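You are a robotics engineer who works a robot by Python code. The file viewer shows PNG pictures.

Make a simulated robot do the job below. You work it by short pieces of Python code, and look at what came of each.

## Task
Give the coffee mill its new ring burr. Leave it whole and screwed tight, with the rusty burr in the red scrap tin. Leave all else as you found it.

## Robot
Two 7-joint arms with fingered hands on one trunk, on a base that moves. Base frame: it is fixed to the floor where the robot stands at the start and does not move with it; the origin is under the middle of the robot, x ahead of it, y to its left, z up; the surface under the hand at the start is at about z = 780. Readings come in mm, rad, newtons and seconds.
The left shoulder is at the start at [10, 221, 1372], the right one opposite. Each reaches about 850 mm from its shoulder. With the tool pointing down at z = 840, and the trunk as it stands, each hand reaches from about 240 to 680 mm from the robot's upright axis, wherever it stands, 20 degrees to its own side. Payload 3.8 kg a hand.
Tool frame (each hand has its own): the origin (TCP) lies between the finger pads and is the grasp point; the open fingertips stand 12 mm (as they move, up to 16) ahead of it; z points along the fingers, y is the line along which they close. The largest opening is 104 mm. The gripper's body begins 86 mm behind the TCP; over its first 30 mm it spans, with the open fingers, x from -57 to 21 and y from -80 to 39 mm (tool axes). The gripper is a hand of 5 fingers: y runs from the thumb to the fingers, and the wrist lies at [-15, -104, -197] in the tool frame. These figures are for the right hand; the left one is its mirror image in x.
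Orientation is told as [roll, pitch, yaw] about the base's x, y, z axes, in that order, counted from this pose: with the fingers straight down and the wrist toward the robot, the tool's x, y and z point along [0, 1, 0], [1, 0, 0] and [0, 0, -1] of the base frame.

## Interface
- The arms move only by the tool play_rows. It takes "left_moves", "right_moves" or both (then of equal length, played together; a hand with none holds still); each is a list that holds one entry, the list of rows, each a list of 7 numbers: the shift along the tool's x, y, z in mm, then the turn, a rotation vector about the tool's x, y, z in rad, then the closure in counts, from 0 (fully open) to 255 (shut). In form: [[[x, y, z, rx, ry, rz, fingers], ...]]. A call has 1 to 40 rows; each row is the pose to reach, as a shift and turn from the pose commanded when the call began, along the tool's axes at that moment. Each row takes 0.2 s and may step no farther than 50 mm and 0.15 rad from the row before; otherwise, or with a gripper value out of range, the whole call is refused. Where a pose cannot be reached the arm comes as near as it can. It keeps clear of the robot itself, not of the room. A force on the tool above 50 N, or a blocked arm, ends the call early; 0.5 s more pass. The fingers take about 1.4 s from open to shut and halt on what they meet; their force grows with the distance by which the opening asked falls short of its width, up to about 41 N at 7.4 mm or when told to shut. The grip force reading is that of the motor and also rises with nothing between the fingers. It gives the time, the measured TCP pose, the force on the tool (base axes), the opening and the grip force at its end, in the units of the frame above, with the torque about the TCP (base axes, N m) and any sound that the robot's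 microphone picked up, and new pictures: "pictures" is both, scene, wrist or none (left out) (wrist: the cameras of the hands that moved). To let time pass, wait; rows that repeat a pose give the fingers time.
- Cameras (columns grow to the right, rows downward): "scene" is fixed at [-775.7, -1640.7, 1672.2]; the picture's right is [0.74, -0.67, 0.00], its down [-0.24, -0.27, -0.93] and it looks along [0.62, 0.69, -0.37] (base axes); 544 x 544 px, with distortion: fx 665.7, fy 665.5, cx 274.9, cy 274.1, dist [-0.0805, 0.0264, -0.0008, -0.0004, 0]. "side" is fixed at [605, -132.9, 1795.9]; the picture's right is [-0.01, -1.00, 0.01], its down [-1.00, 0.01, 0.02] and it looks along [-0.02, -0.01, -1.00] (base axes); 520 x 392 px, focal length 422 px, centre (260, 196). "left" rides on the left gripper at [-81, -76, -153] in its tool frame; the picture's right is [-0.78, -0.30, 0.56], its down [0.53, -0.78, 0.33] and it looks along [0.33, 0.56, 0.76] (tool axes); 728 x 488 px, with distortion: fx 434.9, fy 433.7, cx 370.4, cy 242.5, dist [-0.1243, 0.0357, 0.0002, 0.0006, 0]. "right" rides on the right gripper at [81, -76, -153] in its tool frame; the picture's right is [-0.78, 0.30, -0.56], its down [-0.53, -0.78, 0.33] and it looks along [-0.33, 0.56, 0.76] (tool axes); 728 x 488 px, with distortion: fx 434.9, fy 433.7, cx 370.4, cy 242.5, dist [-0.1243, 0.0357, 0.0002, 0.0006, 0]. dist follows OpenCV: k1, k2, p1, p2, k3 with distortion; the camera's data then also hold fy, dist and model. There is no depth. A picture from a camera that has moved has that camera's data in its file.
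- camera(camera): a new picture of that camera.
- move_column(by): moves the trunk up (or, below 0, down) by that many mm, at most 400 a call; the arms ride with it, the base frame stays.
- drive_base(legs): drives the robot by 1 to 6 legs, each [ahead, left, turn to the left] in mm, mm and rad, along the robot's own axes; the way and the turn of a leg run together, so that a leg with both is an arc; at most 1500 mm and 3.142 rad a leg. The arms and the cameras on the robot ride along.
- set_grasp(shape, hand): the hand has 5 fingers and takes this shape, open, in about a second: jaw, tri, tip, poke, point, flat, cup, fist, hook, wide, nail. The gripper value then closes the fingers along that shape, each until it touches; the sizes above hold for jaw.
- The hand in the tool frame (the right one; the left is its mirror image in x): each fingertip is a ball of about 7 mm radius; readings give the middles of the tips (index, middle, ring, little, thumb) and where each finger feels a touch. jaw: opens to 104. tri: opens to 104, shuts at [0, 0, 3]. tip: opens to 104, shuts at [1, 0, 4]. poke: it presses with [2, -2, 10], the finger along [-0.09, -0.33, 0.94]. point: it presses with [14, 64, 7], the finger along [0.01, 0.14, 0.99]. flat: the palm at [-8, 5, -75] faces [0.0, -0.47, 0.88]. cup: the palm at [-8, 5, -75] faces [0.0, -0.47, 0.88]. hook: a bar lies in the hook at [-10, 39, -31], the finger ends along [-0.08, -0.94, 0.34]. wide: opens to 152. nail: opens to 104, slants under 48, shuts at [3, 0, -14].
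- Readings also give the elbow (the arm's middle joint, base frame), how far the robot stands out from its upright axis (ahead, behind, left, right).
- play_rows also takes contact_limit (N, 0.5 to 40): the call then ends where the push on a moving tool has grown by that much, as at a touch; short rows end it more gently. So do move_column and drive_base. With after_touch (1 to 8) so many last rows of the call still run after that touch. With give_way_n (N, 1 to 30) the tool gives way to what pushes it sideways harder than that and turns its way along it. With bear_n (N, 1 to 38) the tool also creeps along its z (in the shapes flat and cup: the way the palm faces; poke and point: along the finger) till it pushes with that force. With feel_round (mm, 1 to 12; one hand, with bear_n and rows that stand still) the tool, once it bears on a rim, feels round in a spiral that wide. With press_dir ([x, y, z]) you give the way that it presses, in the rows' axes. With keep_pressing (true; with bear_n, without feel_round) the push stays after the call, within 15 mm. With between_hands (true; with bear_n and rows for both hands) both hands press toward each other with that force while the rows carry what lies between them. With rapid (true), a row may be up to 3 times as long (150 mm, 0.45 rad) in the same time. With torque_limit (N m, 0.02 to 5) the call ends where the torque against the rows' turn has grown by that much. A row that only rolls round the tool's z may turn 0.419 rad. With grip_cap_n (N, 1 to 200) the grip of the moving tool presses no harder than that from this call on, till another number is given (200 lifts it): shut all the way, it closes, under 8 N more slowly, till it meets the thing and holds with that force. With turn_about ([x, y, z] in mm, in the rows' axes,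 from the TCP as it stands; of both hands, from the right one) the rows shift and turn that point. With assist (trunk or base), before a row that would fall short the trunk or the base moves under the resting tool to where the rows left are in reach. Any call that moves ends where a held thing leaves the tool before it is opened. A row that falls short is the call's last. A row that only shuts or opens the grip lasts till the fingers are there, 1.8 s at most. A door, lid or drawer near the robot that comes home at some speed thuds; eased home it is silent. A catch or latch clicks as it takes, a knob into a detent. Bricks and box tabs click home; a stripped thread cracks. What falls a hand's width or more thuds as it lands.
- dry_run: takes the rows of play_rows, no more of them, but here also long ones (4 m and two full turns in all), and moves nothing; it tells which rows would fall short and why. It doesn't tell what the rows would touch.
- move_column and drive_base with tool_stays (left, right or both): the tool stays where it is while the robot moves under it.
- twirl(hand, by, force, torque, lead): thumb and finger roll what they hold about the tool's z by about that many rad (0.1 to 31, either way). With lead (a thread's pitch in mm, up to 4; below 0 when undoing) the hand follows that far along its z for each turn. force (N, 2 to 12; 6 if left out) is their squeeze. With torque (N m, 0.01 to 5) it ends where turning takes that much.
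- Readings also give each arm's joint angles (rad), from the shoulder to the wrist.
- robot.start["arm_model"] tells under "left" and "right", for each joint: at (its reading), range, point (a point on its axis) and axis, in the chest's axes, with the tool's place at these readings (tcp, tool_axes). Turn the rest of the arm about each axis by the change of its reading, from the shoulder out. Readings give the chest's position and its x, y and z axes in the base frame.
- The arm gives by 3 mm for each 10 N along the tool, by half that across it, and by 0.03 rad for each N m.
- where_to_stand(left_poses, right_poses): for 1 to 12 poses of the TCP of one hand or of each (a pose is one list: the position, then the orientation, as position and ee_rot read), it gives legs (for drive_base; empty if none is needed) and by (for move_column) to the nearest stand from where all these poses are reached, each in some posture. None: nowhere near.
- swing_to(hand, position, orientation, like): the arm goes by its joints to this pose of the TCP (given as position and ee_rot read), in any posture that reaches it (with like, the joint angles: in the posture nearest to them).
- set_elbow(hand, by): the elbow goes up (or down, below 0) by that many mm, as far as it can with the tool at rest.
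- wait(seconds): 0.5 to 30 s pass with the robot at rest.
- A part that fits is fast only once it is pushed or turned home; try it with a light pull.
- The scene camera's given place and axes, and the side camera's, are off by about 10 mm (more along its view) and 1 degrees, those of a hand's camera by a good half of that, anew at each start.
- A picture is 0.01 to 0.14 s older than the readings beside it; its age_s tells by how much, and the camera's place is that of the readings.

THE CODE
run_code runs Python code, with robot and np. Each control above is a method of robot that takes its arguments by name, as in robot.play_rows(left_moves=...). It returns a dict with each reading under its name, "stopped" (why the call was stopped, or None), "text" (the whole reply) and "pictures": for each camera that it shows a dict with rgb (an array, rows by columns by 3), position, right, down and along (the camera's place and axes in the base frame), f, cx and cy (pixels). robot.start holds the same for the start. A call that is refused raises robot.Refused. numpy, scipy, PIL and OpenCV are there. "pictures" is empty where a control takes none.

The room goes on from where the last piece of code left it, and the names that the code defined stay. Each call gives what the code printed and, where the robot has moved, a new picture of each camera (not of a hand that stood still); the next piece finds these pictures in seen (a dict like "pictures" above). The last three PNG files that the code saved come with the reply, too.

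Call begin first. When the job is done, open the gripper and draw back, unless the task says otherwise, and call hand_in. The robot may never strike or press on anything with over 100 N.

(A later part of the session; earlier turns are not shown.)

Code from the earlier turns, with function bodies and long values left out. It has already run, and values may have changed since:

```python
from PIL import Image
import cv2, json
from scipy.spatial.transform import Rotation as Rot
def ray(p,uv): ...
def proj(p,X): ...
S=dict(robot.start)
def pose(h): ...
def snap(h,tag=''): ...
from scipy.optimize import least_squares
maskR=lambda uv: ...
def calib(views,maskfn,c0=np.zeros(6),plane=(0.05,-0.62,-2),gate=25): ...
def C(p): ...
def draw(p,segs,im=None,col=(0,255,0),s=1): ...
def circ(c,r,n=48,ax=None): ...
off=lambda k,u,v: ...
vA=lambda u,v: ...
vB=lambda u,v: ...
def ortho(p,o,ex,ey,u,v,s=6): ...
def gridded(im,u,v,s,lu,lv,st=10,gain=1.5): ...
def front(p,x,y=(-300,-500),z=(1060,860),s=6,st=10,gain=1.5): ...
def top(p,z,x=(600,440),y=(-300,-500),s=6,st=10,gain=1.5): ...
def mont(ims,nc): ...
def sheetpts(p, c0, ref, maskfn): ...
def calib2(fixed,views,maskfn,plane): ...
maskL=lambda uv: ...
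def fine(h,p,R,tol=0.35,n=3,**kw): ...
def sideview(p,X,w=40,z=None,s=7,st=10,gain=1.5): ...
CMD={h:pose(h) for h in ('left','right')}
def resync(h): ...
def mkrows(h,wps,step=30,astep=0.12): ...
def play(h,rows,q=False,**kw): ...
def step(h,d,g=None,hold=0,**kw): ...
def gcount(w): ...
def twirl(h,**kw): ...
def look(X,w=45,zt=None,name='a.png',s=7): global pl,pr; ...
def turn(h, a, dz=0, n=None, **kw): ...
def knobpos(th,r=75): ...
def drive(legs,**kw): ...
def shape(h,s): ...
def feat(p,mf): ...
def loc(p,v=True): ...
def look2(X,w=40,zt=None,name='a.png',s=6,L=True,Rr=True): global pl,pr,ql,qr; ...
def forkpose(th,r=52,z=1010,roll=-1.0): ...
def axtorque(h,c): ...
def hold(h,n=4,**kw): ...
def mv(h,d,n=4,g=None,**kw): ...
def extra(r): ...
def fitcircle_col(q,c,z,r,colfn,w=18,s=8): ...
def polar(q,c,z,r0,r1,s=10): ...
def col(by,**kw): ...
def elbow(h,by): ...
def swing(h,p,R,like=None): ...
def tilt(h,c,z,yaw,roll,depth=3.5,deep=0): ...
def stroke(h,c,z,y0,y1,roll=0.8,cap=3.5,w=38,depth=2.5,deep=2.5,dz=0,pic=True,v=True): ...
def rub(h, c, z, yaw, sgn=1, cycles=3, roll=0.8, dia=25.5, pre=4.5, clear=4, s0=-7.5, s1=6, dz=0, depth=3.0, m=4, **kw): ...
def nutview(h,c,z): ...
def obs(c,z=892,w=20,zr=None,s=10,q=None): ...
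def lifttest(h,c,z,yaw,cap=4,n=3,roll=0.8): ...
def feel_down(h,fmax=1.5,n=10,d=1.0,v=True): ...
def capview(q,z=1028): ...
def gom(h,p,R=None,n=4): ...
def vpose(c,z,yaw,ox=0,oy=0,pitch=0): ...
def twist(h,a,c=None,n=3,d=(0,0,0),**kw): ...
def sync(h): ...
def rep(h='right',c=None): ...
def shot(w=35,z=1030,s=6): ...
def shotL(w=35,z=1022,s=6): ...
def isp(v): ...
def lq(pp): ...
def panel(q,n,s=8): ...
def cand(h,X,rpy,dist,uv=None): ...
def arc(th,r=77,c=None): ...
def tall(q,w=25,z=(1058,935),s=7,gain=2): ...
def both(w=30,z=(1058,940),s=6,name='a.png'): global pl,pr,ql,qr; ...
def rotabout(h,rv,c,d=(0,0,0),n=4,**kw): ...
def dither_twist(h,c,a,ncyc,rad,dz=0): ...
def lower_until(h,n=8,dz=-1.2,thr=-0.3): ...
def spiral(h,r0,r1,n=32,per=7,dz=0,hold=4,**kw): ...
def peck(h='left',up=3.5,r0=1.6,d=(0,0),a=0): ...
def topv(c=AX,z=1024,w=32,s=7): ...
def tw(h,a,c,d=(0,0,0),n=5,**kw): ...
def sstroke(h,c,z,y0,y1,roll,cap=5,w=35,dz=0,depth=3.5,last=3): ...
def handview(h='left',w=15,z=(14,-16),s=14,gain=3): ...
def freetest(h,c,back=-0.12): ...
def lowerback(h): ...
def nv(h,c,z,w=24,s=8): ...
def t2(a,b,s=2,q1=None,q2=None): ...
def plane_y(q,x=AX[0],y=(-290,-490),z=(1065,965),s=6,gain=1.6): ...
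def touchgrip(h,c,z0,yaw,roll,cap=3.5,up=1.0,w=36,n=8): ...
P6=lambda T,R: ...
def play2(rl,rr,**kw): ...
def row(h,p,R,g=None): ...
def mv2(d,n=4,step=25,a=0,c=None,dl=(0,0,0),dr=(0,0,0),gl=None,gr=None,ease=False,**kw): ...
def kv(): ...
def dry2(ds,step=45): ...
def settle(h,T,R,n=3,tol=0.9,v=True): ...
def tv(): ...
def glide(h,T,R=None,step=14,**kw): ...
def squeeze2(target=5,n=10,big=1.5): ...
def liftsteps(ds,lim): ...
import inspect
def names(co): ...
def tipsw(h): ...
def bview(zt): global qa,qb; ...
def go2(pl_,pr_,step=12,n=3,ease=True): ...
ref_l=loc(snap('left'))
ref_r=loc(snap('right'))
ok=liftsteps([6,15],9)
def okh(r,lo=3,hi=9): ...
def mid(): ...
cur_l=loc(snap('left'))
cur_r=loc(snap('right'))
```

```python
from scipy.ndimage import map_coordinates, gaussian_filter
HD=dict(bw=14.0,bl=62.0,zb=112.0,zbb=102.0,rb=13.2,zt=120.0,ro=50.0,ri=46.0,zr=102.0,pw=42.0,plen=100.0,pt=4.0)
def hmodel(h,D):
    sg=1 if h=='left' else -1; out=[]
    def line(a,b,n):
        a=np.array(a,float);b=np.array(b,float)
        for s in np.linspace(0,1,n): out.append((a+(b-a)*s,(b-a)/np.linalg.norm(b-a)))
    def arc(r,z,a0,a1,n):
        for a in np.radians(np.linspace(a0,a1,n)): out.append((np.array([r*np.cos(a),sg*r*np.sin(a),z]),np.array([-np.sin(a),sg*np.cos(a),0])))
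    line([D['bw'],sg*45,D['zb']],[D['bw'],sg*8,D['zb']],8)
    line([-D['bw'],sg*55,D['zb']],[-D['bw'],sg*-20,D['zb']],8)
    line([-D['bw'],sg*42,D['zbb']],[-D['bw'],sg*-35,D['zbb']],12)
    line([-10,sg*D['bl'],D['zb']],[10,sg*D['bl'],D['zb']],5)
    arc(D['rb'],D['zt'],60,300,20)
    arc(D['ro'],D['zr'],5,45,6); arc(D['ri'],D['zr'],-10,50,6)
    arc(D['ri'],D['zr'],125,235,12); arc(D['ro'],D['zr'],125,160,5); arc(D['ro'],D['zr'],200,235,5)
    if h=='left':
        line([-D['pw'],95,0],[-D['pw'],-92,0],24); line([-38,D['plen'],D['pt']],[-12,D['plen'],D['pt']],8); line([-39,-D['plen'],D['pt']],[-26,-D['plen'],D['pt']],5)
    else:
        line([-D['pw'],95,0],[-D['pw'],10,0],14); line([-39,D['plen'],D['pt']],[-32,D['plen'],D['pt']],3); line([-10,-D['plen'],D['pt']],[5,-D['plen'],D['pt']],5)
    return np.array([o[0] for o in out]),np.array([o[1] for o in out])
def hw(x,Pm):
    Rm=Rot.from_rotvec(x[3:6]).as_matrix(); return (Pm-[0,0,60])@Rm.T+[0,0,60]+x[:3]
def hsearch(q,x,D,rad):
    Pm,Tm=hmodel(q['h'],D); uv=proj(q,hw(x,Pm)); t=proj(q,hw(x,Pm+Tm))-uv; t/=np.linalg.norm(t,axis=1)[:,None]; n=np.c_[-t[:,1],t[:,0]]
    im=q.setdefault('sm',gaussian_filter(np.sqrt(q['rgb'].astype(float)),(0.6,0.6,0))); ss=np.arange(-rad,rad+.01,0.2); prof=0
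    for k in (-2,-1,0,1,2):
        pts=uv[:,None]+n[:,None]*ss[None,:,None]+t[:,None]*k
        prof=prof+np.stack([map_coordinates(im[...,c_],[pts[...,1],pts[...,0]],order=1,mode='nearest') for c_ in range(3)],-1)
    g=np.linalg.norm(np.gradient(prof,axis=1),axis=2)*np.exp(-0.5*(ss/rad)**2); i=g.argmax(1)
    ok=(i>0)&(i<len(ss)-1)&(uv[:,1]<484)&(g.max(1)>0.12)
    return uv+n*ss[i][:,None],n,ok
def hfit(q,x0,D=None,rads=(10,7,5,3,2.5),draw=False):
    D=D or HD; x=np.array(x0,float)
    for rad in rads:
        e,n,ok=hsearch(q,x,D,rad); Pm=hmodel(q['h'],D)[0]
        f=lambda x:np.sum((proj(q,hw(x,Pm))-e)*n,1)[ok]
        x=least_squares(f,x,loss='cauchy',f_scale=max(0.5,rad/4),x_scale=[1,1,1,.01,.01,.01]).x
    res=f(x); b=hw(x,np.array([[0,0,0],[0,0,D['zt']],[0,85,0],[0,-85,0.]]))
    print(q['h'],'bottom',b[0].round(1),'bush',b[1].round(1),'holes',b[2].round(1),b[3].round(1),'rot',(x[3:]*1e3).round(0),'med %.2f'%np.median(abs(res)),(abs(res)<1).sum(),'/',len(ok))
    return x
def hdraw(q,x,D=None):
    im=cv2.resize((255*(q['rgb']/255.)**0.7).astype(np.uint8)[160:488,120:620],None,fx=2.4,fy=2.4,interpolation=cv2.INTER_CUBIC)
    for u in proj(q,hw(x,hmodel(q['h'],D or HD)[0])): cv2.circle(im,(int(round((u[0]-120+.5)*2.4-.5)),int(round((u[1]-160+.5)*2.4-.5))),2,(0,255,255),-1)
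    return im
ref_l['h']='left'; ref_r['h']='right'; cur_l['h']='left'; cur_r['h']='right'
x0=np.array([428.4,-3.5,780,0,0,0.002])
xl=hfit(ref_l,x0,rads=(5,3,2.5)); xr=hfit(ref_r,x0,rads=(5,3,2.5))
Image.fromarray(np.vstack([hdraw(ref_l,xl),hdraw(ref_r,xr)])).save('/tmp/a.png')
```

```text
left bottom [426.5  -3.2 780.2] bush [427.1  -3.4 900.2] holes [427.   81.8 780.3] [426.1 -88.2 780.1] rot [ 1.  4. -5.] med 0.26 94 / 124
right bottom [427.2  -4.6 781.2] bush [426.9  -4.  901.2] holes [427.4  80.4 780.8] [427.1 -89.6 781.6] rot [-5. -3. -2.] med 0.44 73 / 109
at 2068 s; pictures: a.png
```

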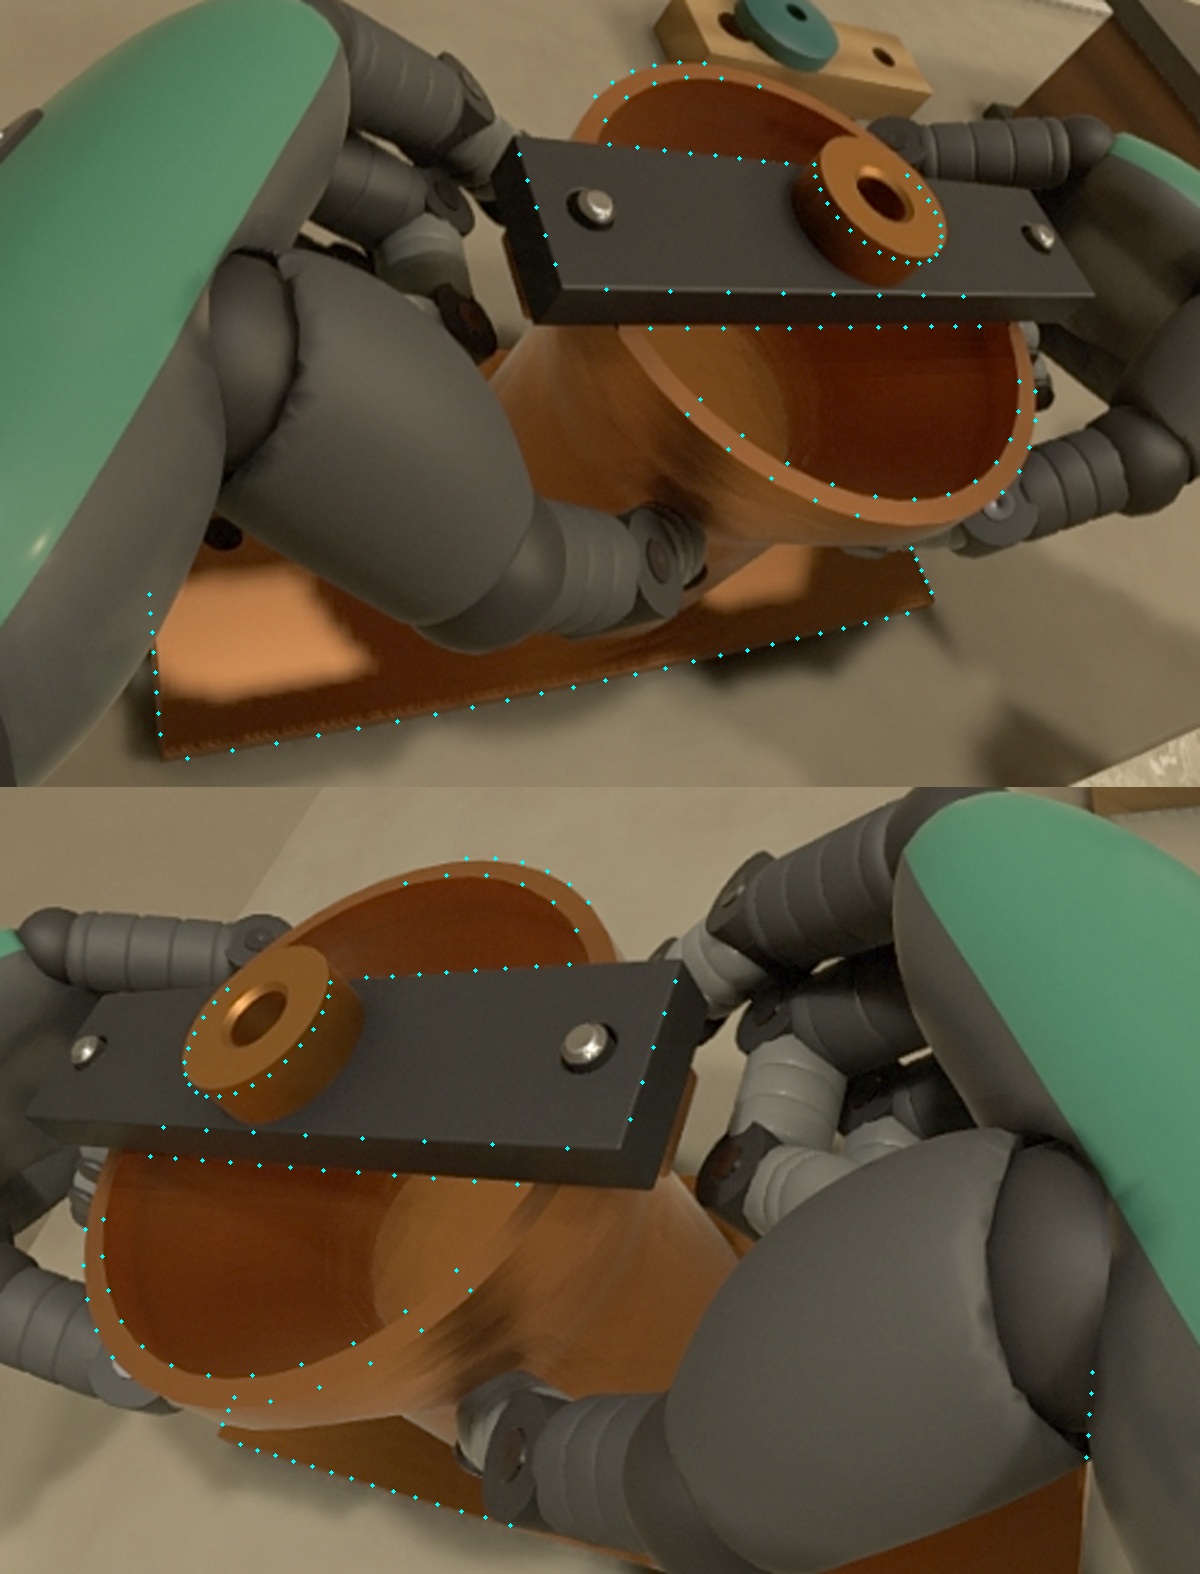

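```python
src=inspect.getsource(hmodel).replace("line([-10,-D['plen'],D['pt']],[5,-D['plen'],D['pt']],5)","line([-28,-D['plen'],D['pt']],[-14,-D['plen'],D['pt']],5)").replace("line([-38,D['plen'],D['pt']],[-12,D['plen'],D['pt']],8)","line([-39,D['plen'],D['pt']],[-20,D['plen'],D['pt']],8)")
exec(src)
xr=hfit(ref_r,x0,rads=(5,3,2.5))
x1=np.array([527.5,-390.5,1054,-0.02,0,0.0])
xl=hfit(cur_l,x1,rads=(14,12,10,7,5,3,2.5)); xr=hfit(cur_r,xl,rads=(10,7,5,3,2.5))
Image.fromarray(np.vstack([hdraw(cur_l,xl),hdraw(cur_r,xr)])).save('/tmp/a.png')
```

```text
right bottom [427.3  -4.4 781.1] bush [427.   -3.9 901.1] holes [427.4  80.6 780.7] [427.1 -89.4 781.4] rot [-4. -2. -1.] med 0.36 74 / 109
left bottom [ 526.3 -391.4 1056.5] bush [ 527.  -384.  1176.2] holes [ 525.3 -306.5 1051.2] [ 527.3 -476.2 1061.7] rot [-61.   6.  12.] med 0.38 86 / 124
right bottom [ 527.7 -392.9 1055.9] bush [ 528.5 -384.7 1175.6] holes [ 527.3 -308.1 1050.1] [ 528.2 -477.7 1061.7] rot [-68.   7.   5.] med 0.42 67 / 109
at 2068 s; pictures: a.png
```

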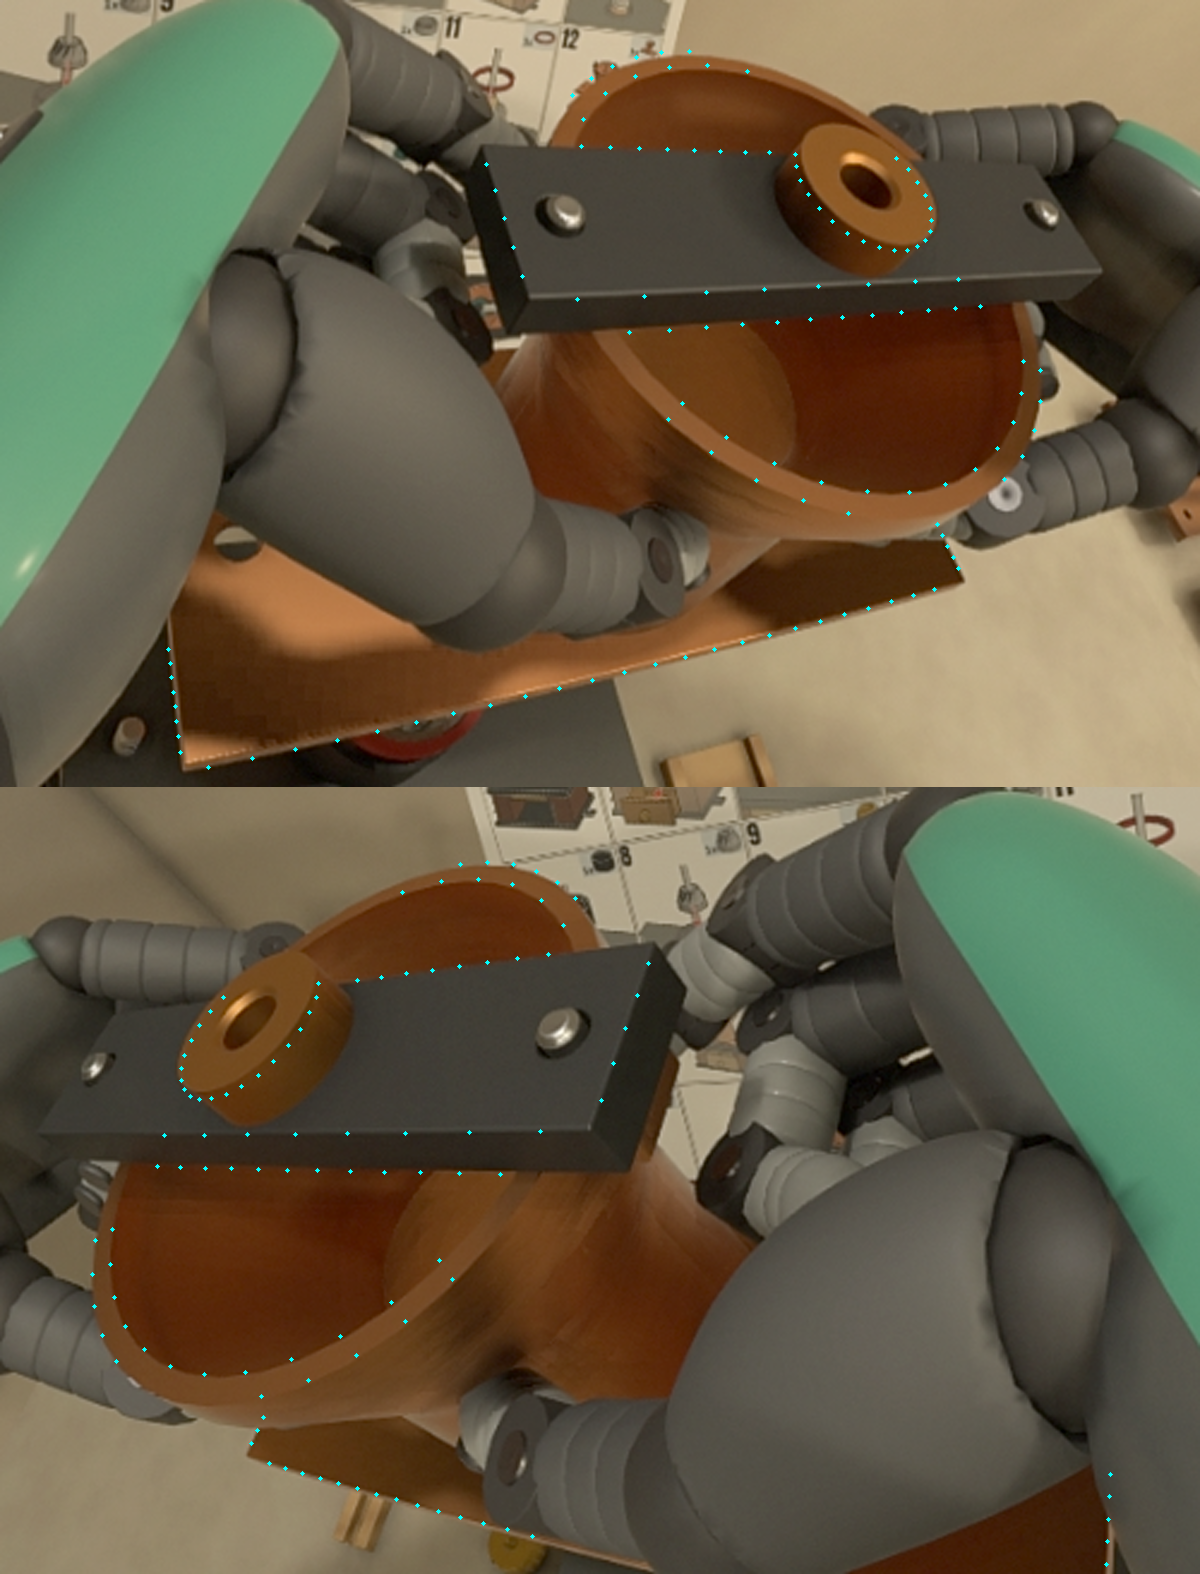

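```python
def rig2(d,rv,c,n=4,step=9,ease=True,sq=0):
    d=np.array(d,float); rv=np.array(rv,float); c=np.array(c,float)
    m=max(1,int(np.ceil(np.linalg.norm(d)/step)),int(np.ceil(np.linalg.norm(rv)/0.03))); out=[]
    for h,sg in (('left',-1),('right',1)):
        p,R=CMD[h]; rows=[]
        for i in range(1,m+1):
            s=i/m; s=(1-np.cos(np.pi*s))/2 if ease else s
            Q=Rot.from_rotvec(rv*s).as_matrix(); rows.append(row(h,c+Q@(p-c)+(d+[0,sg*sq,0])*s,Q@R,None))
        out.append(rows+[rows[-1]]*(n-1))
    r=play2(*out)
    print('  L',S['left_position'],r.get('left_mean force'),S['left_finger_gap'],' R',S['right_position'],r.get('right_mean force'),S['right_finger_gap'],r['stopped'] or ''); return r
def hmeas(xg,rads=(10,7,5,3,2.5),draw=True):
    global cur_l,cur_r
    cur_l=loc(snap('left'),v=False); cur_r=loc(snap('right'),v=False); cur_l['h']='left'; cur_r['h']='right'
    a=hfit(cur_l,xg,rads=rads); b=hfit(cur_r,a,rads=(7,5,3,2.5))
    if draw: Image.fromarray(np.vstack([hdraw(cur_l,a),hdraw(cur_r,b)])[::2,::2]).save('/tmp/a.png')
    x=0.65*(a-np.array([0,0,0,0.001,0.002,0]))+0.35*(b-np.array([0,0,0,-0.003,-0.002,0]))
    print('  centre',x[:3].round(1),'rot',(x[3:]*1e3).round(0)); return x
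HT=np.array([526.9,-389.1])
def hcorr(x,z,k=1.0,**kw):
    rv=(np.array([0,0,-0.009])-x[3:])*k; d=np.r_[(HT-x[:2])*k,z-x[2]]
    r=rig2(d,rv,x[:3]+[0,0,60],**kw); return r,np.r_[x[:3]+d,x[3:]+rv]
xh=0.65*xl+0.35*xr
r,xg=hcorr(xh,1050); xh=hmeas(xg)
if okh(r) and np.linalg.norm(xh[:2]-HT)<5:
    r,xg=hcorr(xh,945); xh=hmeas(xg)
print(S['left_touch'],S['right_touch'])
```

```text
L [527.5, -363.0, 1118.9] [0.31, 5.27, -3.16] 53.5  R [526.5, -418.1, 1117.6] [-0.19, -5.62, -3.31] 52.4 
left bottom [ 526.3 -389.  1050.3] bush [ 526.5 -387.9 1170.3] holes [ 526.9 -304.  1049.5] [ 525.7 -474.  1051.1] rot [-9.  2. -7.] med 0.40 83 / 124
right bottom [ 527.6 -390.1 1049.3] bush [ 527.7 -388.3 1169.3] holes [ 528.6 -305.1 1048. ] [ 526.5 -475.  1050.5] rot [-15.   1. -13.] med 0.38 79 / 109
  centre [ 526.8 -388.7 1049.9] rot [-11.   1.  -9.]
  L [528.6, -363.7, 1013.5] [0.28, 5.23, -3.05] 53.5  R [525.6, -418.7, 1011.3] [-0.21, -5.08, -3.1] 52.2 
left bottom [ 525.7 -388.   944.9] bush [ 526.2 -390.5 1064.9] holes [ 526.6 -303.   946.7] [ 524.7 -473.   943.1] rot [ 21.   5. -11.] med 0.35 90 / 124
right bottom [ 526.5 -389.1  944.2] bush [ 527.1 -390.8 1064.2] holes [ 528.  -304.1  945.4] [ 525.1 -474.1  943. ] rot [ 14.   5. -17.] med 0.51 75 / 109
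  centre [ 526.2 -389.5  944.7] rot [ 19.   4. -13.]
[[-2.0, 28.6, 5.0], None, None, None, [-2.2, -30.7, 3.3]] [[2.9, 29.6, 5.6], None, None, None, [3.4, -29.6, 5.1]]
at 2073 s; pictures: scene, right, left, side, a.png
```

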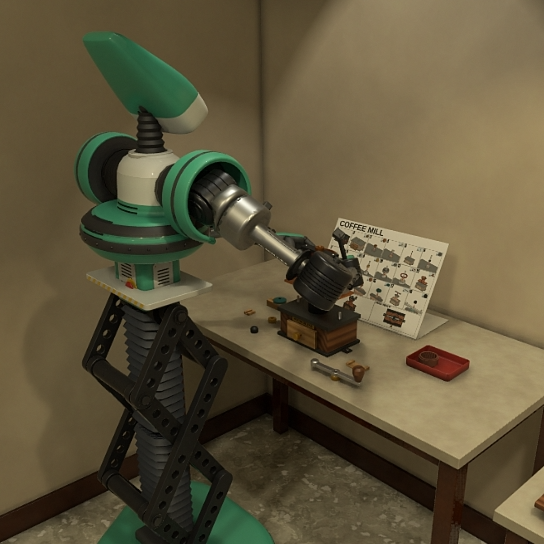

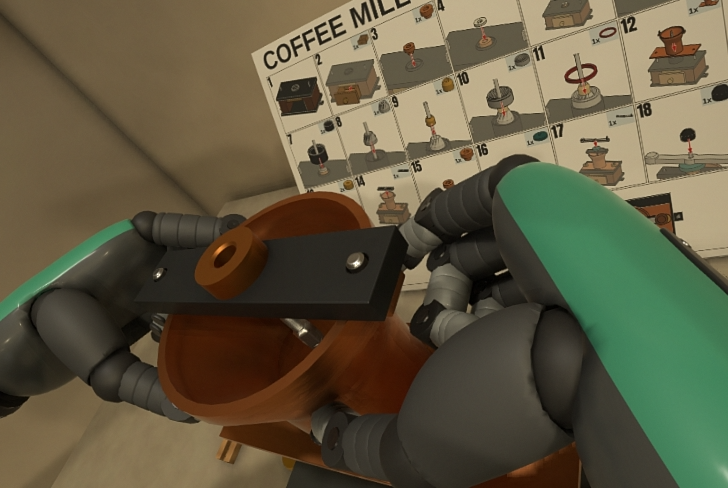

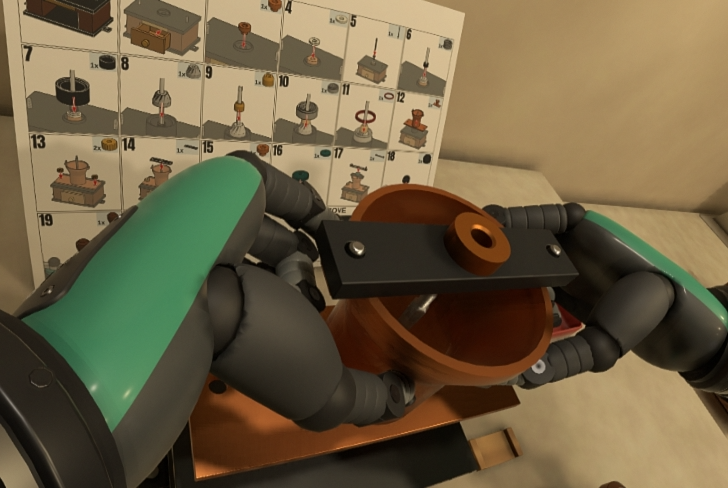

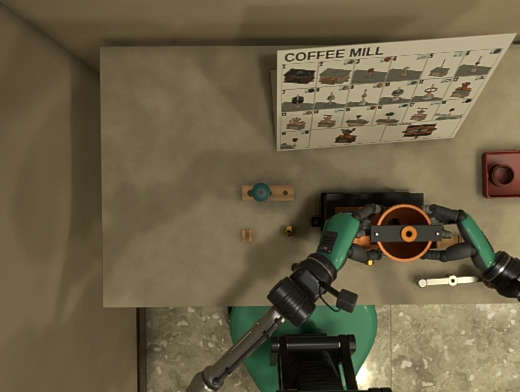

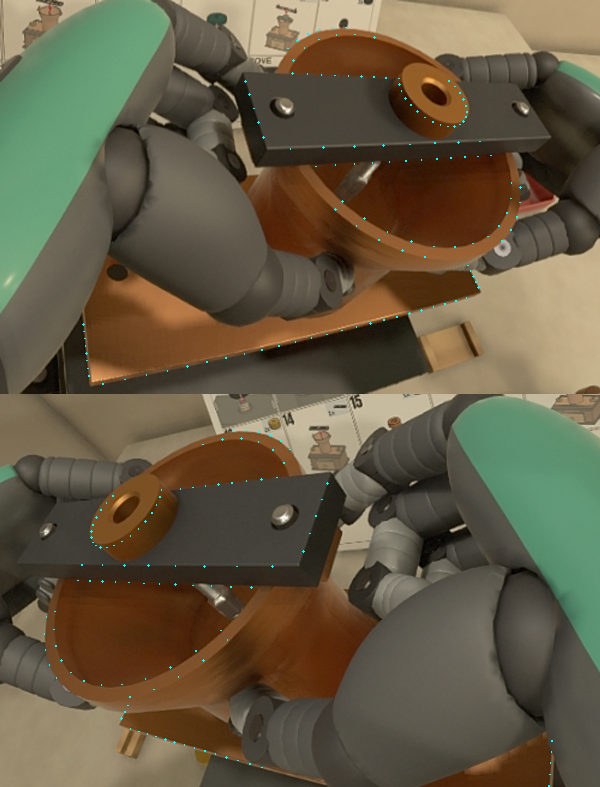

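```python
def hload(r): return -(r['left_mean force'][2]+r['right_mean force'][2])
HT=np.array([526.9,-388.9])
r,xg=hcorr(xh,931,k=0.7,step=5); xh=hmeas(xg)
for z in (925,921.5,918,914):
    if not okh(r) or hload(r)<5.3: print('halt'); break
    r,xg=hcorr(xh,z,k=0.5,step=3); xh=hmeas(xg,rads=(7,5,3,2.5))
print(hload(r))
```

```text
L [528.7, -362.4, 998.5] [0.42, 4.43, -3.39] 53.5  R [528.4, -417.7, 997.6] [-0.63, -4.75, -3.31] 52.5 
left bottom [ 527.3 -388.7  931.4] bush [ 526.5 -388.5 1051.4] holes [ 528.2 -303.7  931.3] [ 526.4 -473.7  931.5] rot [ -1.  -7. -11.] med 0.31 80 / 124
right bottom [ 527.4 -389.5  930.5] bush [ 527.4 -388.7 1050.5] holes [ 528.5 -304.5  929.9] [ 526.4 -474.5  931.1] rot [ -7.  -0. -12.] med 0.53 72 / 109
  centre [ 527.1 -388.8  931.1] rot [ -3.  -5. -11.]
  L [528.4, -362.4, 993.3] [0.95, 4.85, -3.38] 53.5  R [527.2, -418.6, 991.3] [-0.61, -4.98, -3.27] 52.0 
left bottom [ 527.  -388.7  925.4] bush [ 525.9 -388.8 1045.4] holes [ 528.2 -303.7  925.4] [ 525.8 -473.7  925.3] rot [  1.  -9. -14.] med 0.28 84 / 124
right bottom [ 526.6 -389.4  924.6] bush [ 527.  -388.6 1044.6] holes [ 528.1 -304.4  924. ] [ 525.  -474.4  925.2] rot [ -7.   3. -18.] med 0.48 74 / 109
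  centre [ 526.6 -388.8  925.1] rot [ -2.  -5. -16.]
  L [528.0, -364.3, 989.2] [0.91, 4.55, -3.14] 53.2  R [525.9, -418.8, 988.9] [-1.05, -4.74, -3.34] 52.1 
left bottom [ 526.5 -389.1  921.5] bush [ 526.8 -389.5 1041.5] holes [ 527.3 -304.1  921.8] [ 525.7 -474.1  921.2] rot [ 3.  2. -9.] med 0.29 85 / 124
right bottom [ 526.6 -389.7  920.7] bush [ 527.6 -389.6 1040.7] holes [ 527.3 -304.7  920.6] [ 525.9 -474.7  920.8] rot [-1.  8. -9.] med 0.56 74 / 109
  centre [ 526.8 -389.4  921.2] rot [ 2.  4. -9.]
  L [527.6, -363.3, 985.9] [0.31, 5.13, -3.26] 53.7  R [527.0, -419.2, 985.0] [-0.32, -4.76, -3.16] 52.7 
left bottom [ 526.7 -389.4  918.9] bush [ 526.8 -389.1 1038.9] holes [ 527.7 -304.4  918.7] [ 525.7 -474.4  919.2] rot [ -2.   0. -12.] med 0.27 86 / 124
right bottom [ 526.4 -390.2  918. ] bush [ 527.8 -389.2 1038. ] holes [ 527.6 -305.2  917.2] [ 525.3 -475.2  918.8] rot [ -9.  11. -13.] med 0.45 75 / 109
  centre [ 526.9 -389.4  918.6] rot [ -4.   4. -12.]
  L [528.1, -363.2, 981.9] [0.43, 4.6, -3.15] 53.4  R [527.2, -419.2, 979.3] [-0.35, -4.8, -3.24] 52.5 
left bottom [ 526.7 -387.6  914.1] bush [ 526.5 -390.2 1034. ] holes [ 527.5 -302.6  915.9] [ 525.9 -472.6  912.2] rot [22. -2. -9.] med 0.27 90 / 124
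right bottom [ 526.4 -388.7  913.1] bush [ 527.7 -390.2 1033.1] holes [ 527.5 -303.7  914.1] [ 525.3 -473.7  912.1] rot [ 12.  10. -13.] med 0.51 74 / 109
  centre [ 526.8 -389.1  913.7] rot [ 19.   2. -11.]
6.390000000000001
at 2079 s; pictures: scene, right, left, side, a.png
```

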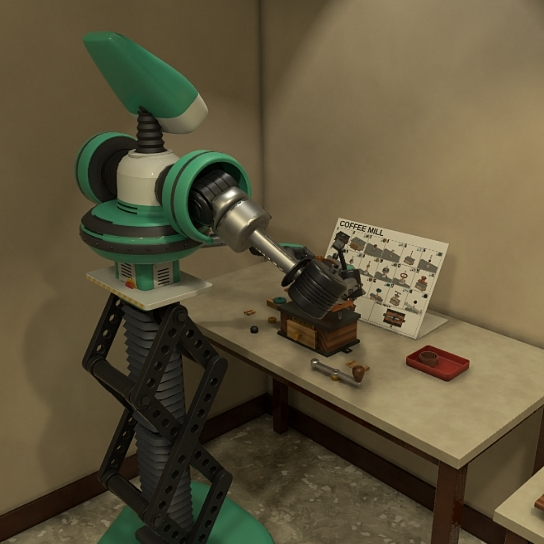

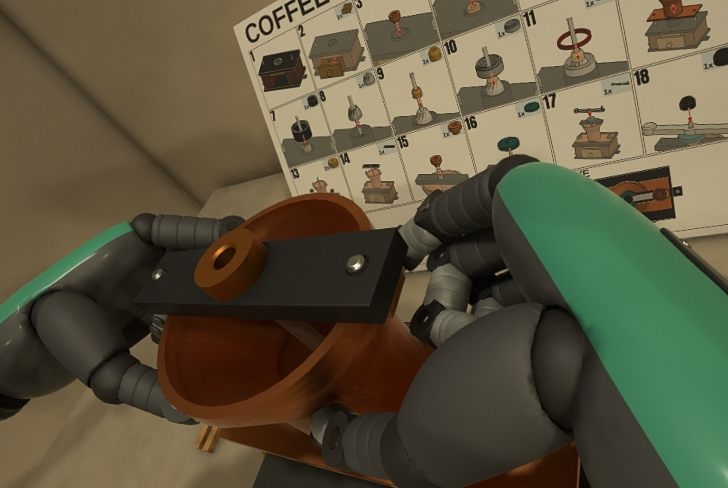

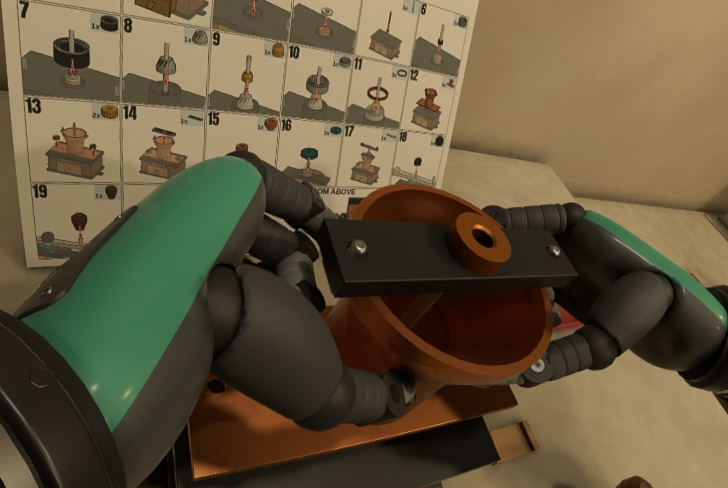

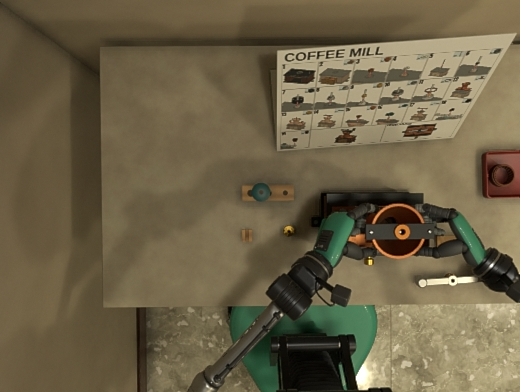

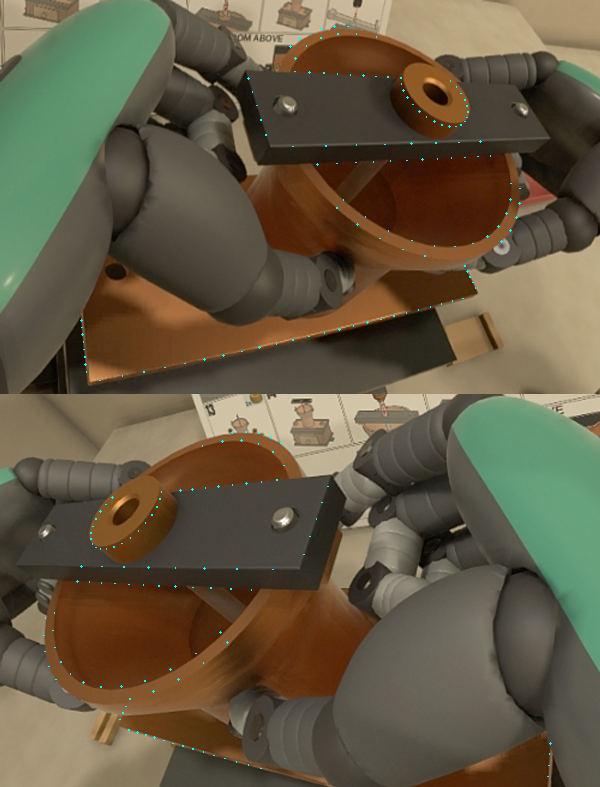

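```python
HT=np.array([527.2,-389.4])
for z in (909,904,899,894,891,888,885):
    r,xg=hcorr(xh,z,k=0.5,step=3); xh=hmeas(xg,rads=(7,5,3,2.5))
    if not okh(r) or hload(r)<5.3: print('halt'); break
print(hload(r))
```

```text
L [528.8, -363.3, 977.2] [0.49, 4.77, -3.15] 53.4  R [527.8, -418.4, 975.5] [-0.45, -4.26, -2.67] 52.2 
left bottom [ 527.5 -388.7  909.8] bush [ 526.5 -389.  1029.8] holes [ 528.6 -303.7  910.1] [ 526.4 -473.7  909.6] rot [  3.  -8. -13.] med 0.27 90 / 124
right bottom [ 527.1 -389.9  909. ] bush [ 527.6 -389.5 1029. ] holes [ 528.4 -304.9  908.7] [ 525.9 -474.8  909.3] rot [ -3.   4. -15.] med 0.60 73 / 109
  centre [ 527.1 -389.1  909.6] rot [  1.  -5. -14.]
  L [528.4, -362.6, 971.6] [-0.1, 4.71, -3.14] 53.4  R [528.1, -420.0, 971.2] [0.38, -4.76, -3.35] 52.3 
left bottom [ 526.9 -389.5  903.9] bush [ 526.9 -388.7 1023.9] holes [ 527.5 -304.5  903.3] [ 526.3 -474.5  904.5] rot [-7.  0. -7.] med 0.25 91 / 124
right bottom [ 526.6 -390.2  902.8] bush [ 528.1 -388.7 1022.8] holes [ 527.1 -305.2  901.7] [ 526.1 -475.2  903.9] rot [-13.  13.  -6.] med 0.32 73 / 109
  centre [ 527.1 -389.2  903.5] rot [-8.  4. -7.]
  L [528.5, -363.0, 967.0] [0.35, 4.35, -3.39] 53.4  R [527.5, -418.9, 966.7] [-0.34, -3.91, -2.97] 52.5 
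left bottom [ 527.1 -388.6  899.7] bush [ 526.8 -389.7 1019.7] holes [ 527.9 -303.6  900.5] [ 526.3 -473.6  899. ] rot [ 9. -3. -9.] med 0.24 86 / 124
right bottom [ 526.9 -389.6  898.8] bush [ 527.9 -389.8 1018.8] holes [ 527.5 -304.6  899. ] [ 526.3 -474.6  898.7] rot [ 2.  9. -7.] med 0.42 69 / 109
  centre [ 527.1 -389.3  899.4] rot [ 7.  1. -9.]
  L [526.9, -363.8, 961.2] [0.05, 3.98, -2.97] 53.4  R [527.5, -418.1, 959.6] [0.04, -4.23, -3.53] 52.3 
left bottom [ 527.5 -389.5  894.4] bush [ 526.5 -389.  1014.4] holes [ 528.2 -304.5  894. ] [ 526.8 -474.5  894.8] rot [-4. -9. -8.] med 0.23 90 / 124
right bottom [ 527.2 -390.3  893.4] bush [ 527.6 -389.  1013.4] holes [ 527.7 -305.4  892.5] [ 526.7 -475.3  894.4] rot [-11.   4.  -6.] med 0.32 73 / 109
  centre [ 527.1 -389.4  894.1] rot [-6. -5. -7.]
  L [528.4, -362.7, 958.8] [0.34, 5.25, -3.43] 53.4  R [526.8, -419.1, 956.2] [-0.14, -4.95, -2.94] 52.0 
left bottom [ 527.2 -388.9  890.9] bush [ 527.3 -390.  1010.9] holes [ 528.1 -303.9  891.7] [ 526.2 -473.9  890.2] rot [  9.   1. -11.] med 0.27 87 / 124
right bottom [ 527.  -389.8  889.6] bush [ 528.4 -390.2 1009.6] holes [ 527.6 -304.8  889.8] [ 526.3 -474.8  889.3] rot [ 3. 12. -8.] med 0.31 74 / 109
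  centre [ 527.4 -389.6  890.4] rot [  7.   4. -10.]
  L [528.7, -362.4, 956.4] [0.5, 4.73, -3.22] 53.4  R [527.9, -419.3, 954.5] [-0.47, -4.55, -2.95] 52.7 
left bottom [ 526.8 -389.1  888.7] bush [ 526.5 -390.  1008.7] holes [ 527.4 -304.1  889.3] [ 526.3 -474.1  888.1] rot [ 7. -3. -7.] med 0.26 91 / 124
right bottom [ 526.7 -389.9  887.5] bush [ 527.7 -389.9 1007.5] holes [ 527.1 -304.9  887.5] [ 526.3 -474.9  887.5] rot [ 0.  8. -5.] med 0.37 75 / 109
  centre [ 526.8 -389.7  888.3] rot [ 5.  0. -6.]
  L [529.3, -362.7, 953.3] [0.24, 3.78, -3.16] 53.4  R [526.3, -418.9, 952.5] [-0.26, -3.38, -2.85] 52.5 
left bottom [ 527.1 -389.2  885.2] bush [ 527.2 -388.9 1005.2] holes [ 528.  -304.2  885. ] [ 526.2 -474.2  885.4] rot [ -2.   1. -11.] med 0.25 89 / 124
right bottom [ 527.  -389.9  884.2] bush [ 528.4 -389.  1004.2] holes [ 527.6 -304.9  883.6] [ 526.4 -474.9  884.9] rot [-8. 12. -7.] med 0.37 76 / 109
  centre [ 527.3 -389.2  884.8] rot [ -4.   4. -10.]
6.01
at 2087 s; pictures: scene, right, left, side, a.png
```

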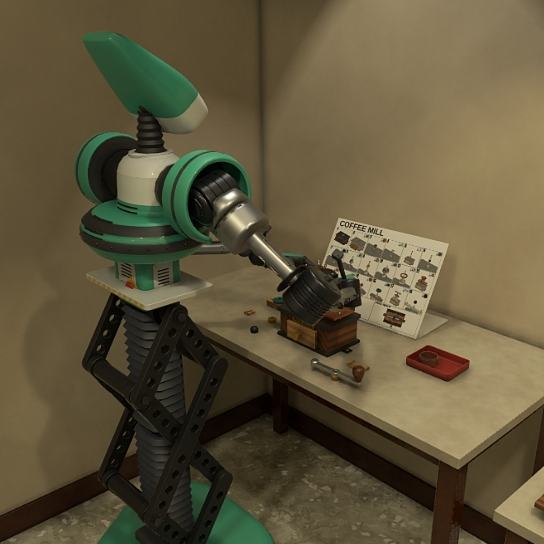

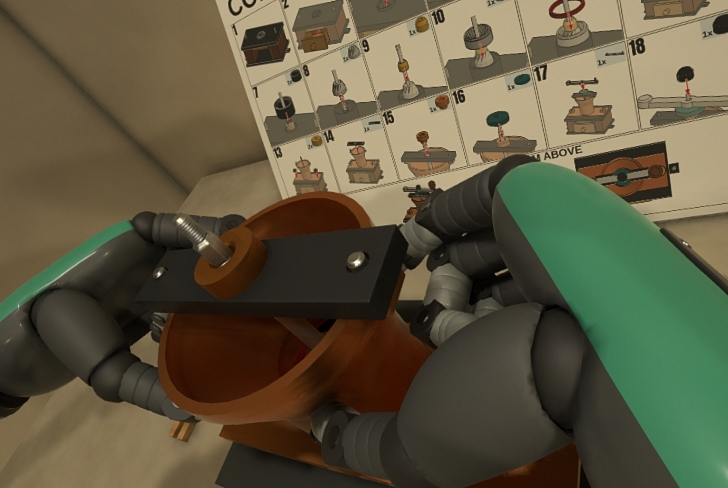

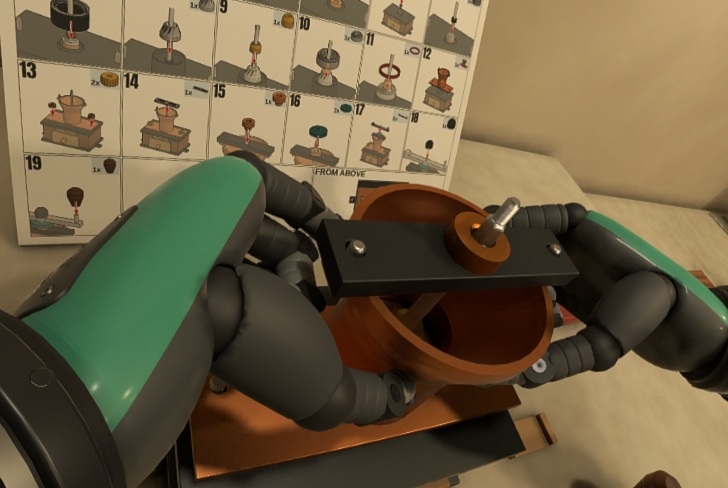

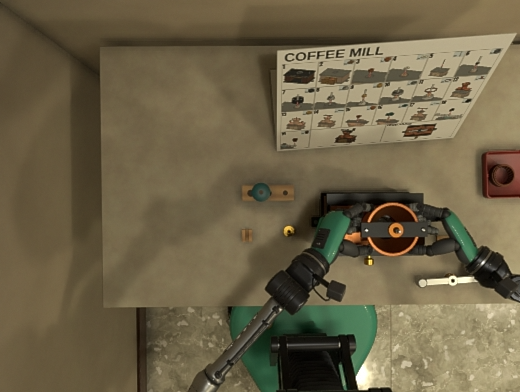

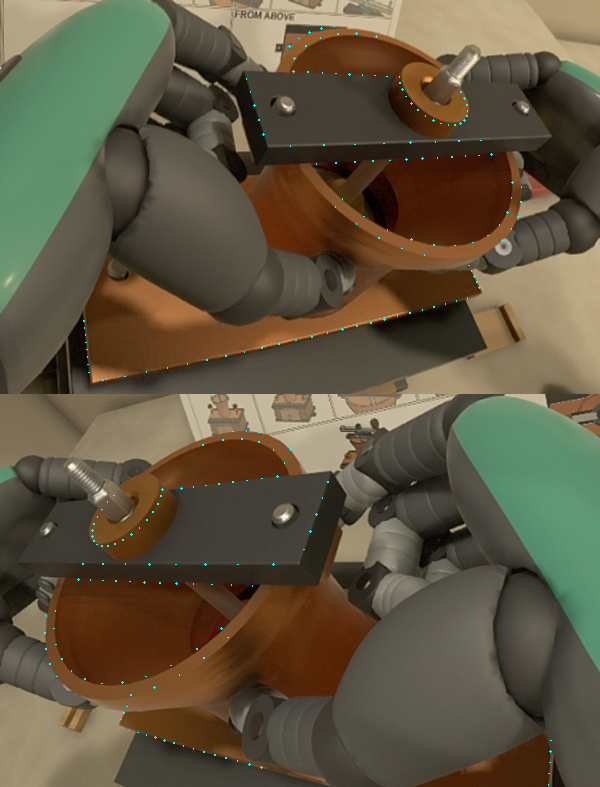

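```python
for z in (881,877.5,875,873.5,872.5):
    r,xg=hcorr(xh,z,k=0.4,step=3); xh=hmeas(xg,rads=(7,5,3,2.5))
    if hload(r)<1.5: break
print(hload(r))
```

```text
L [529.2, -361.8, 947.8] [0.23, 4.62, -3.52] 53.4  R [527.1, -418.3, 948.7] [-0.35, -5.27, -3.64] 52.8 
left bottom [ 528.  -388.5  881.1] bush [ 526.7 -388.1 1001.1] holes [ 528.5 -303.5  880.8] [ 527.4 -473.5  881.4] rot [ -3. -10.  -6.] med 0.26 97 / 124
right bottom [ 527.7 -389.3  880. ] bush [ 527.8 -388.1 1000. ] holes [ 528.1 -304.3  879.2] [ 527.3 -474.3  880.8] rot [-9.  1. -4.] med 0.31 76 / 109
  centre [ 527.5 -388.4  880.7] rot [-5. -7. -6.]
  L [528.1, -362.4, 947.1] [0.11, 4.84, -3.27] 53.4  R [526.2, -418.3, 943.9] [0.07, -4.61, -3.37] 52.7 
left bottom [ 527.1 -389.2  878.3] bush [ 526.2 -389.8  998.3] holes [ 528.4 -304.2  878.7] [ 525.8 -474.2  877.8] rot [  5.  -8. -16.] med 0.25 92 / 124
right bottom [ 527.  -390.   877.1] bush [ 527.4 -389.9  997.1] holes [ 528.2 -305.   877.1] [ 525.8 -475.   877.2] rot [ -0.   4. -14.] med 0.39 75 / 109
  centre [ 526.8 -389.6  877.9] rot [  4.  -4. -15.]
  L [528.5, -362.7, 943.7] [0.66, 3.77, -3.17] 53.4  R [527.3, -419.1, 941.9] [-0.2, -3.97, -3.05] 52.1 
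left bottom [ 526.8 -388.9  875.6] bush [ 527.1 -389.6  995.6] holes [ 527.4 -304.   876.1] [ 526.3 -473.9  875.2] rot [ 5.  2. -7.] med 0.26 97 / 124
right bottom [ 526.7 -389.8  874.5] bush [ 528.3 -389.8  994.5] holes [ 527.2 -304.8  874.5] [ 526.2 -474.8  874.5] rot [-0. 13. -6.] med 0.45 74 / 109
  centre [ 527.1 -389.4  875.2] rot [ 4.  5. -7.]
  L [527.8, -363.1, 940.8] [-0.23, 5.11, -2.75] 53.4  R [526.4, -418.6, 939.8] [0.02, -5.08, -3.65] 52.1 
left bottom [ 527.3 -389.7  873.5] bush [ 526.5 -389.7  993.5] holes [ 527.7 -304.7  873.5] [ 526.8 -474.7  873.4] rot [ 0. -6. -5.] med 0.21 91 / 124
right bottom [ 527.5 -390.1  872.8] bush [ 527.7 -389.6  992.8] holes [ 527.7 -305.1  872.5] [ 527.4 -475.1  873.1] rot [-4.  1. -2.] med 0.43 79 / 109
  centre [ 527.1 -389.7  873.2] rot [-1. -4. -4.]
  L [528.3, -362.8, 940.7] [-0.04, 4.56, -2.59] 53.4  R [526.2, -418.4, 939.3] [0.11, -4.88, -2.79] 52.4 
left bottom [ 527.7 -389.5  873.4] bush [ 526.9 -389.6  993.4] holes [ 528.9 -304.5  873.5] [ 526.6 -474.5  873.4] rot [  0.  -7. -14.] med 0.27 94 / 124
right bottom [ 527.7 -390.   872.7] bush [ 528.  -389.4  992.7] holes [ 528.8 -305.   872.3] [ 526.6 -475.   873.1] rot [ -5.   2. -13.] med 0.51 75 / 109
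  centre [ 527.5 -389.6  873.2] rot [ -1.  -4. -13.]
5.38
at 2093 s; pictures: scene, right, left, side, a.png
```

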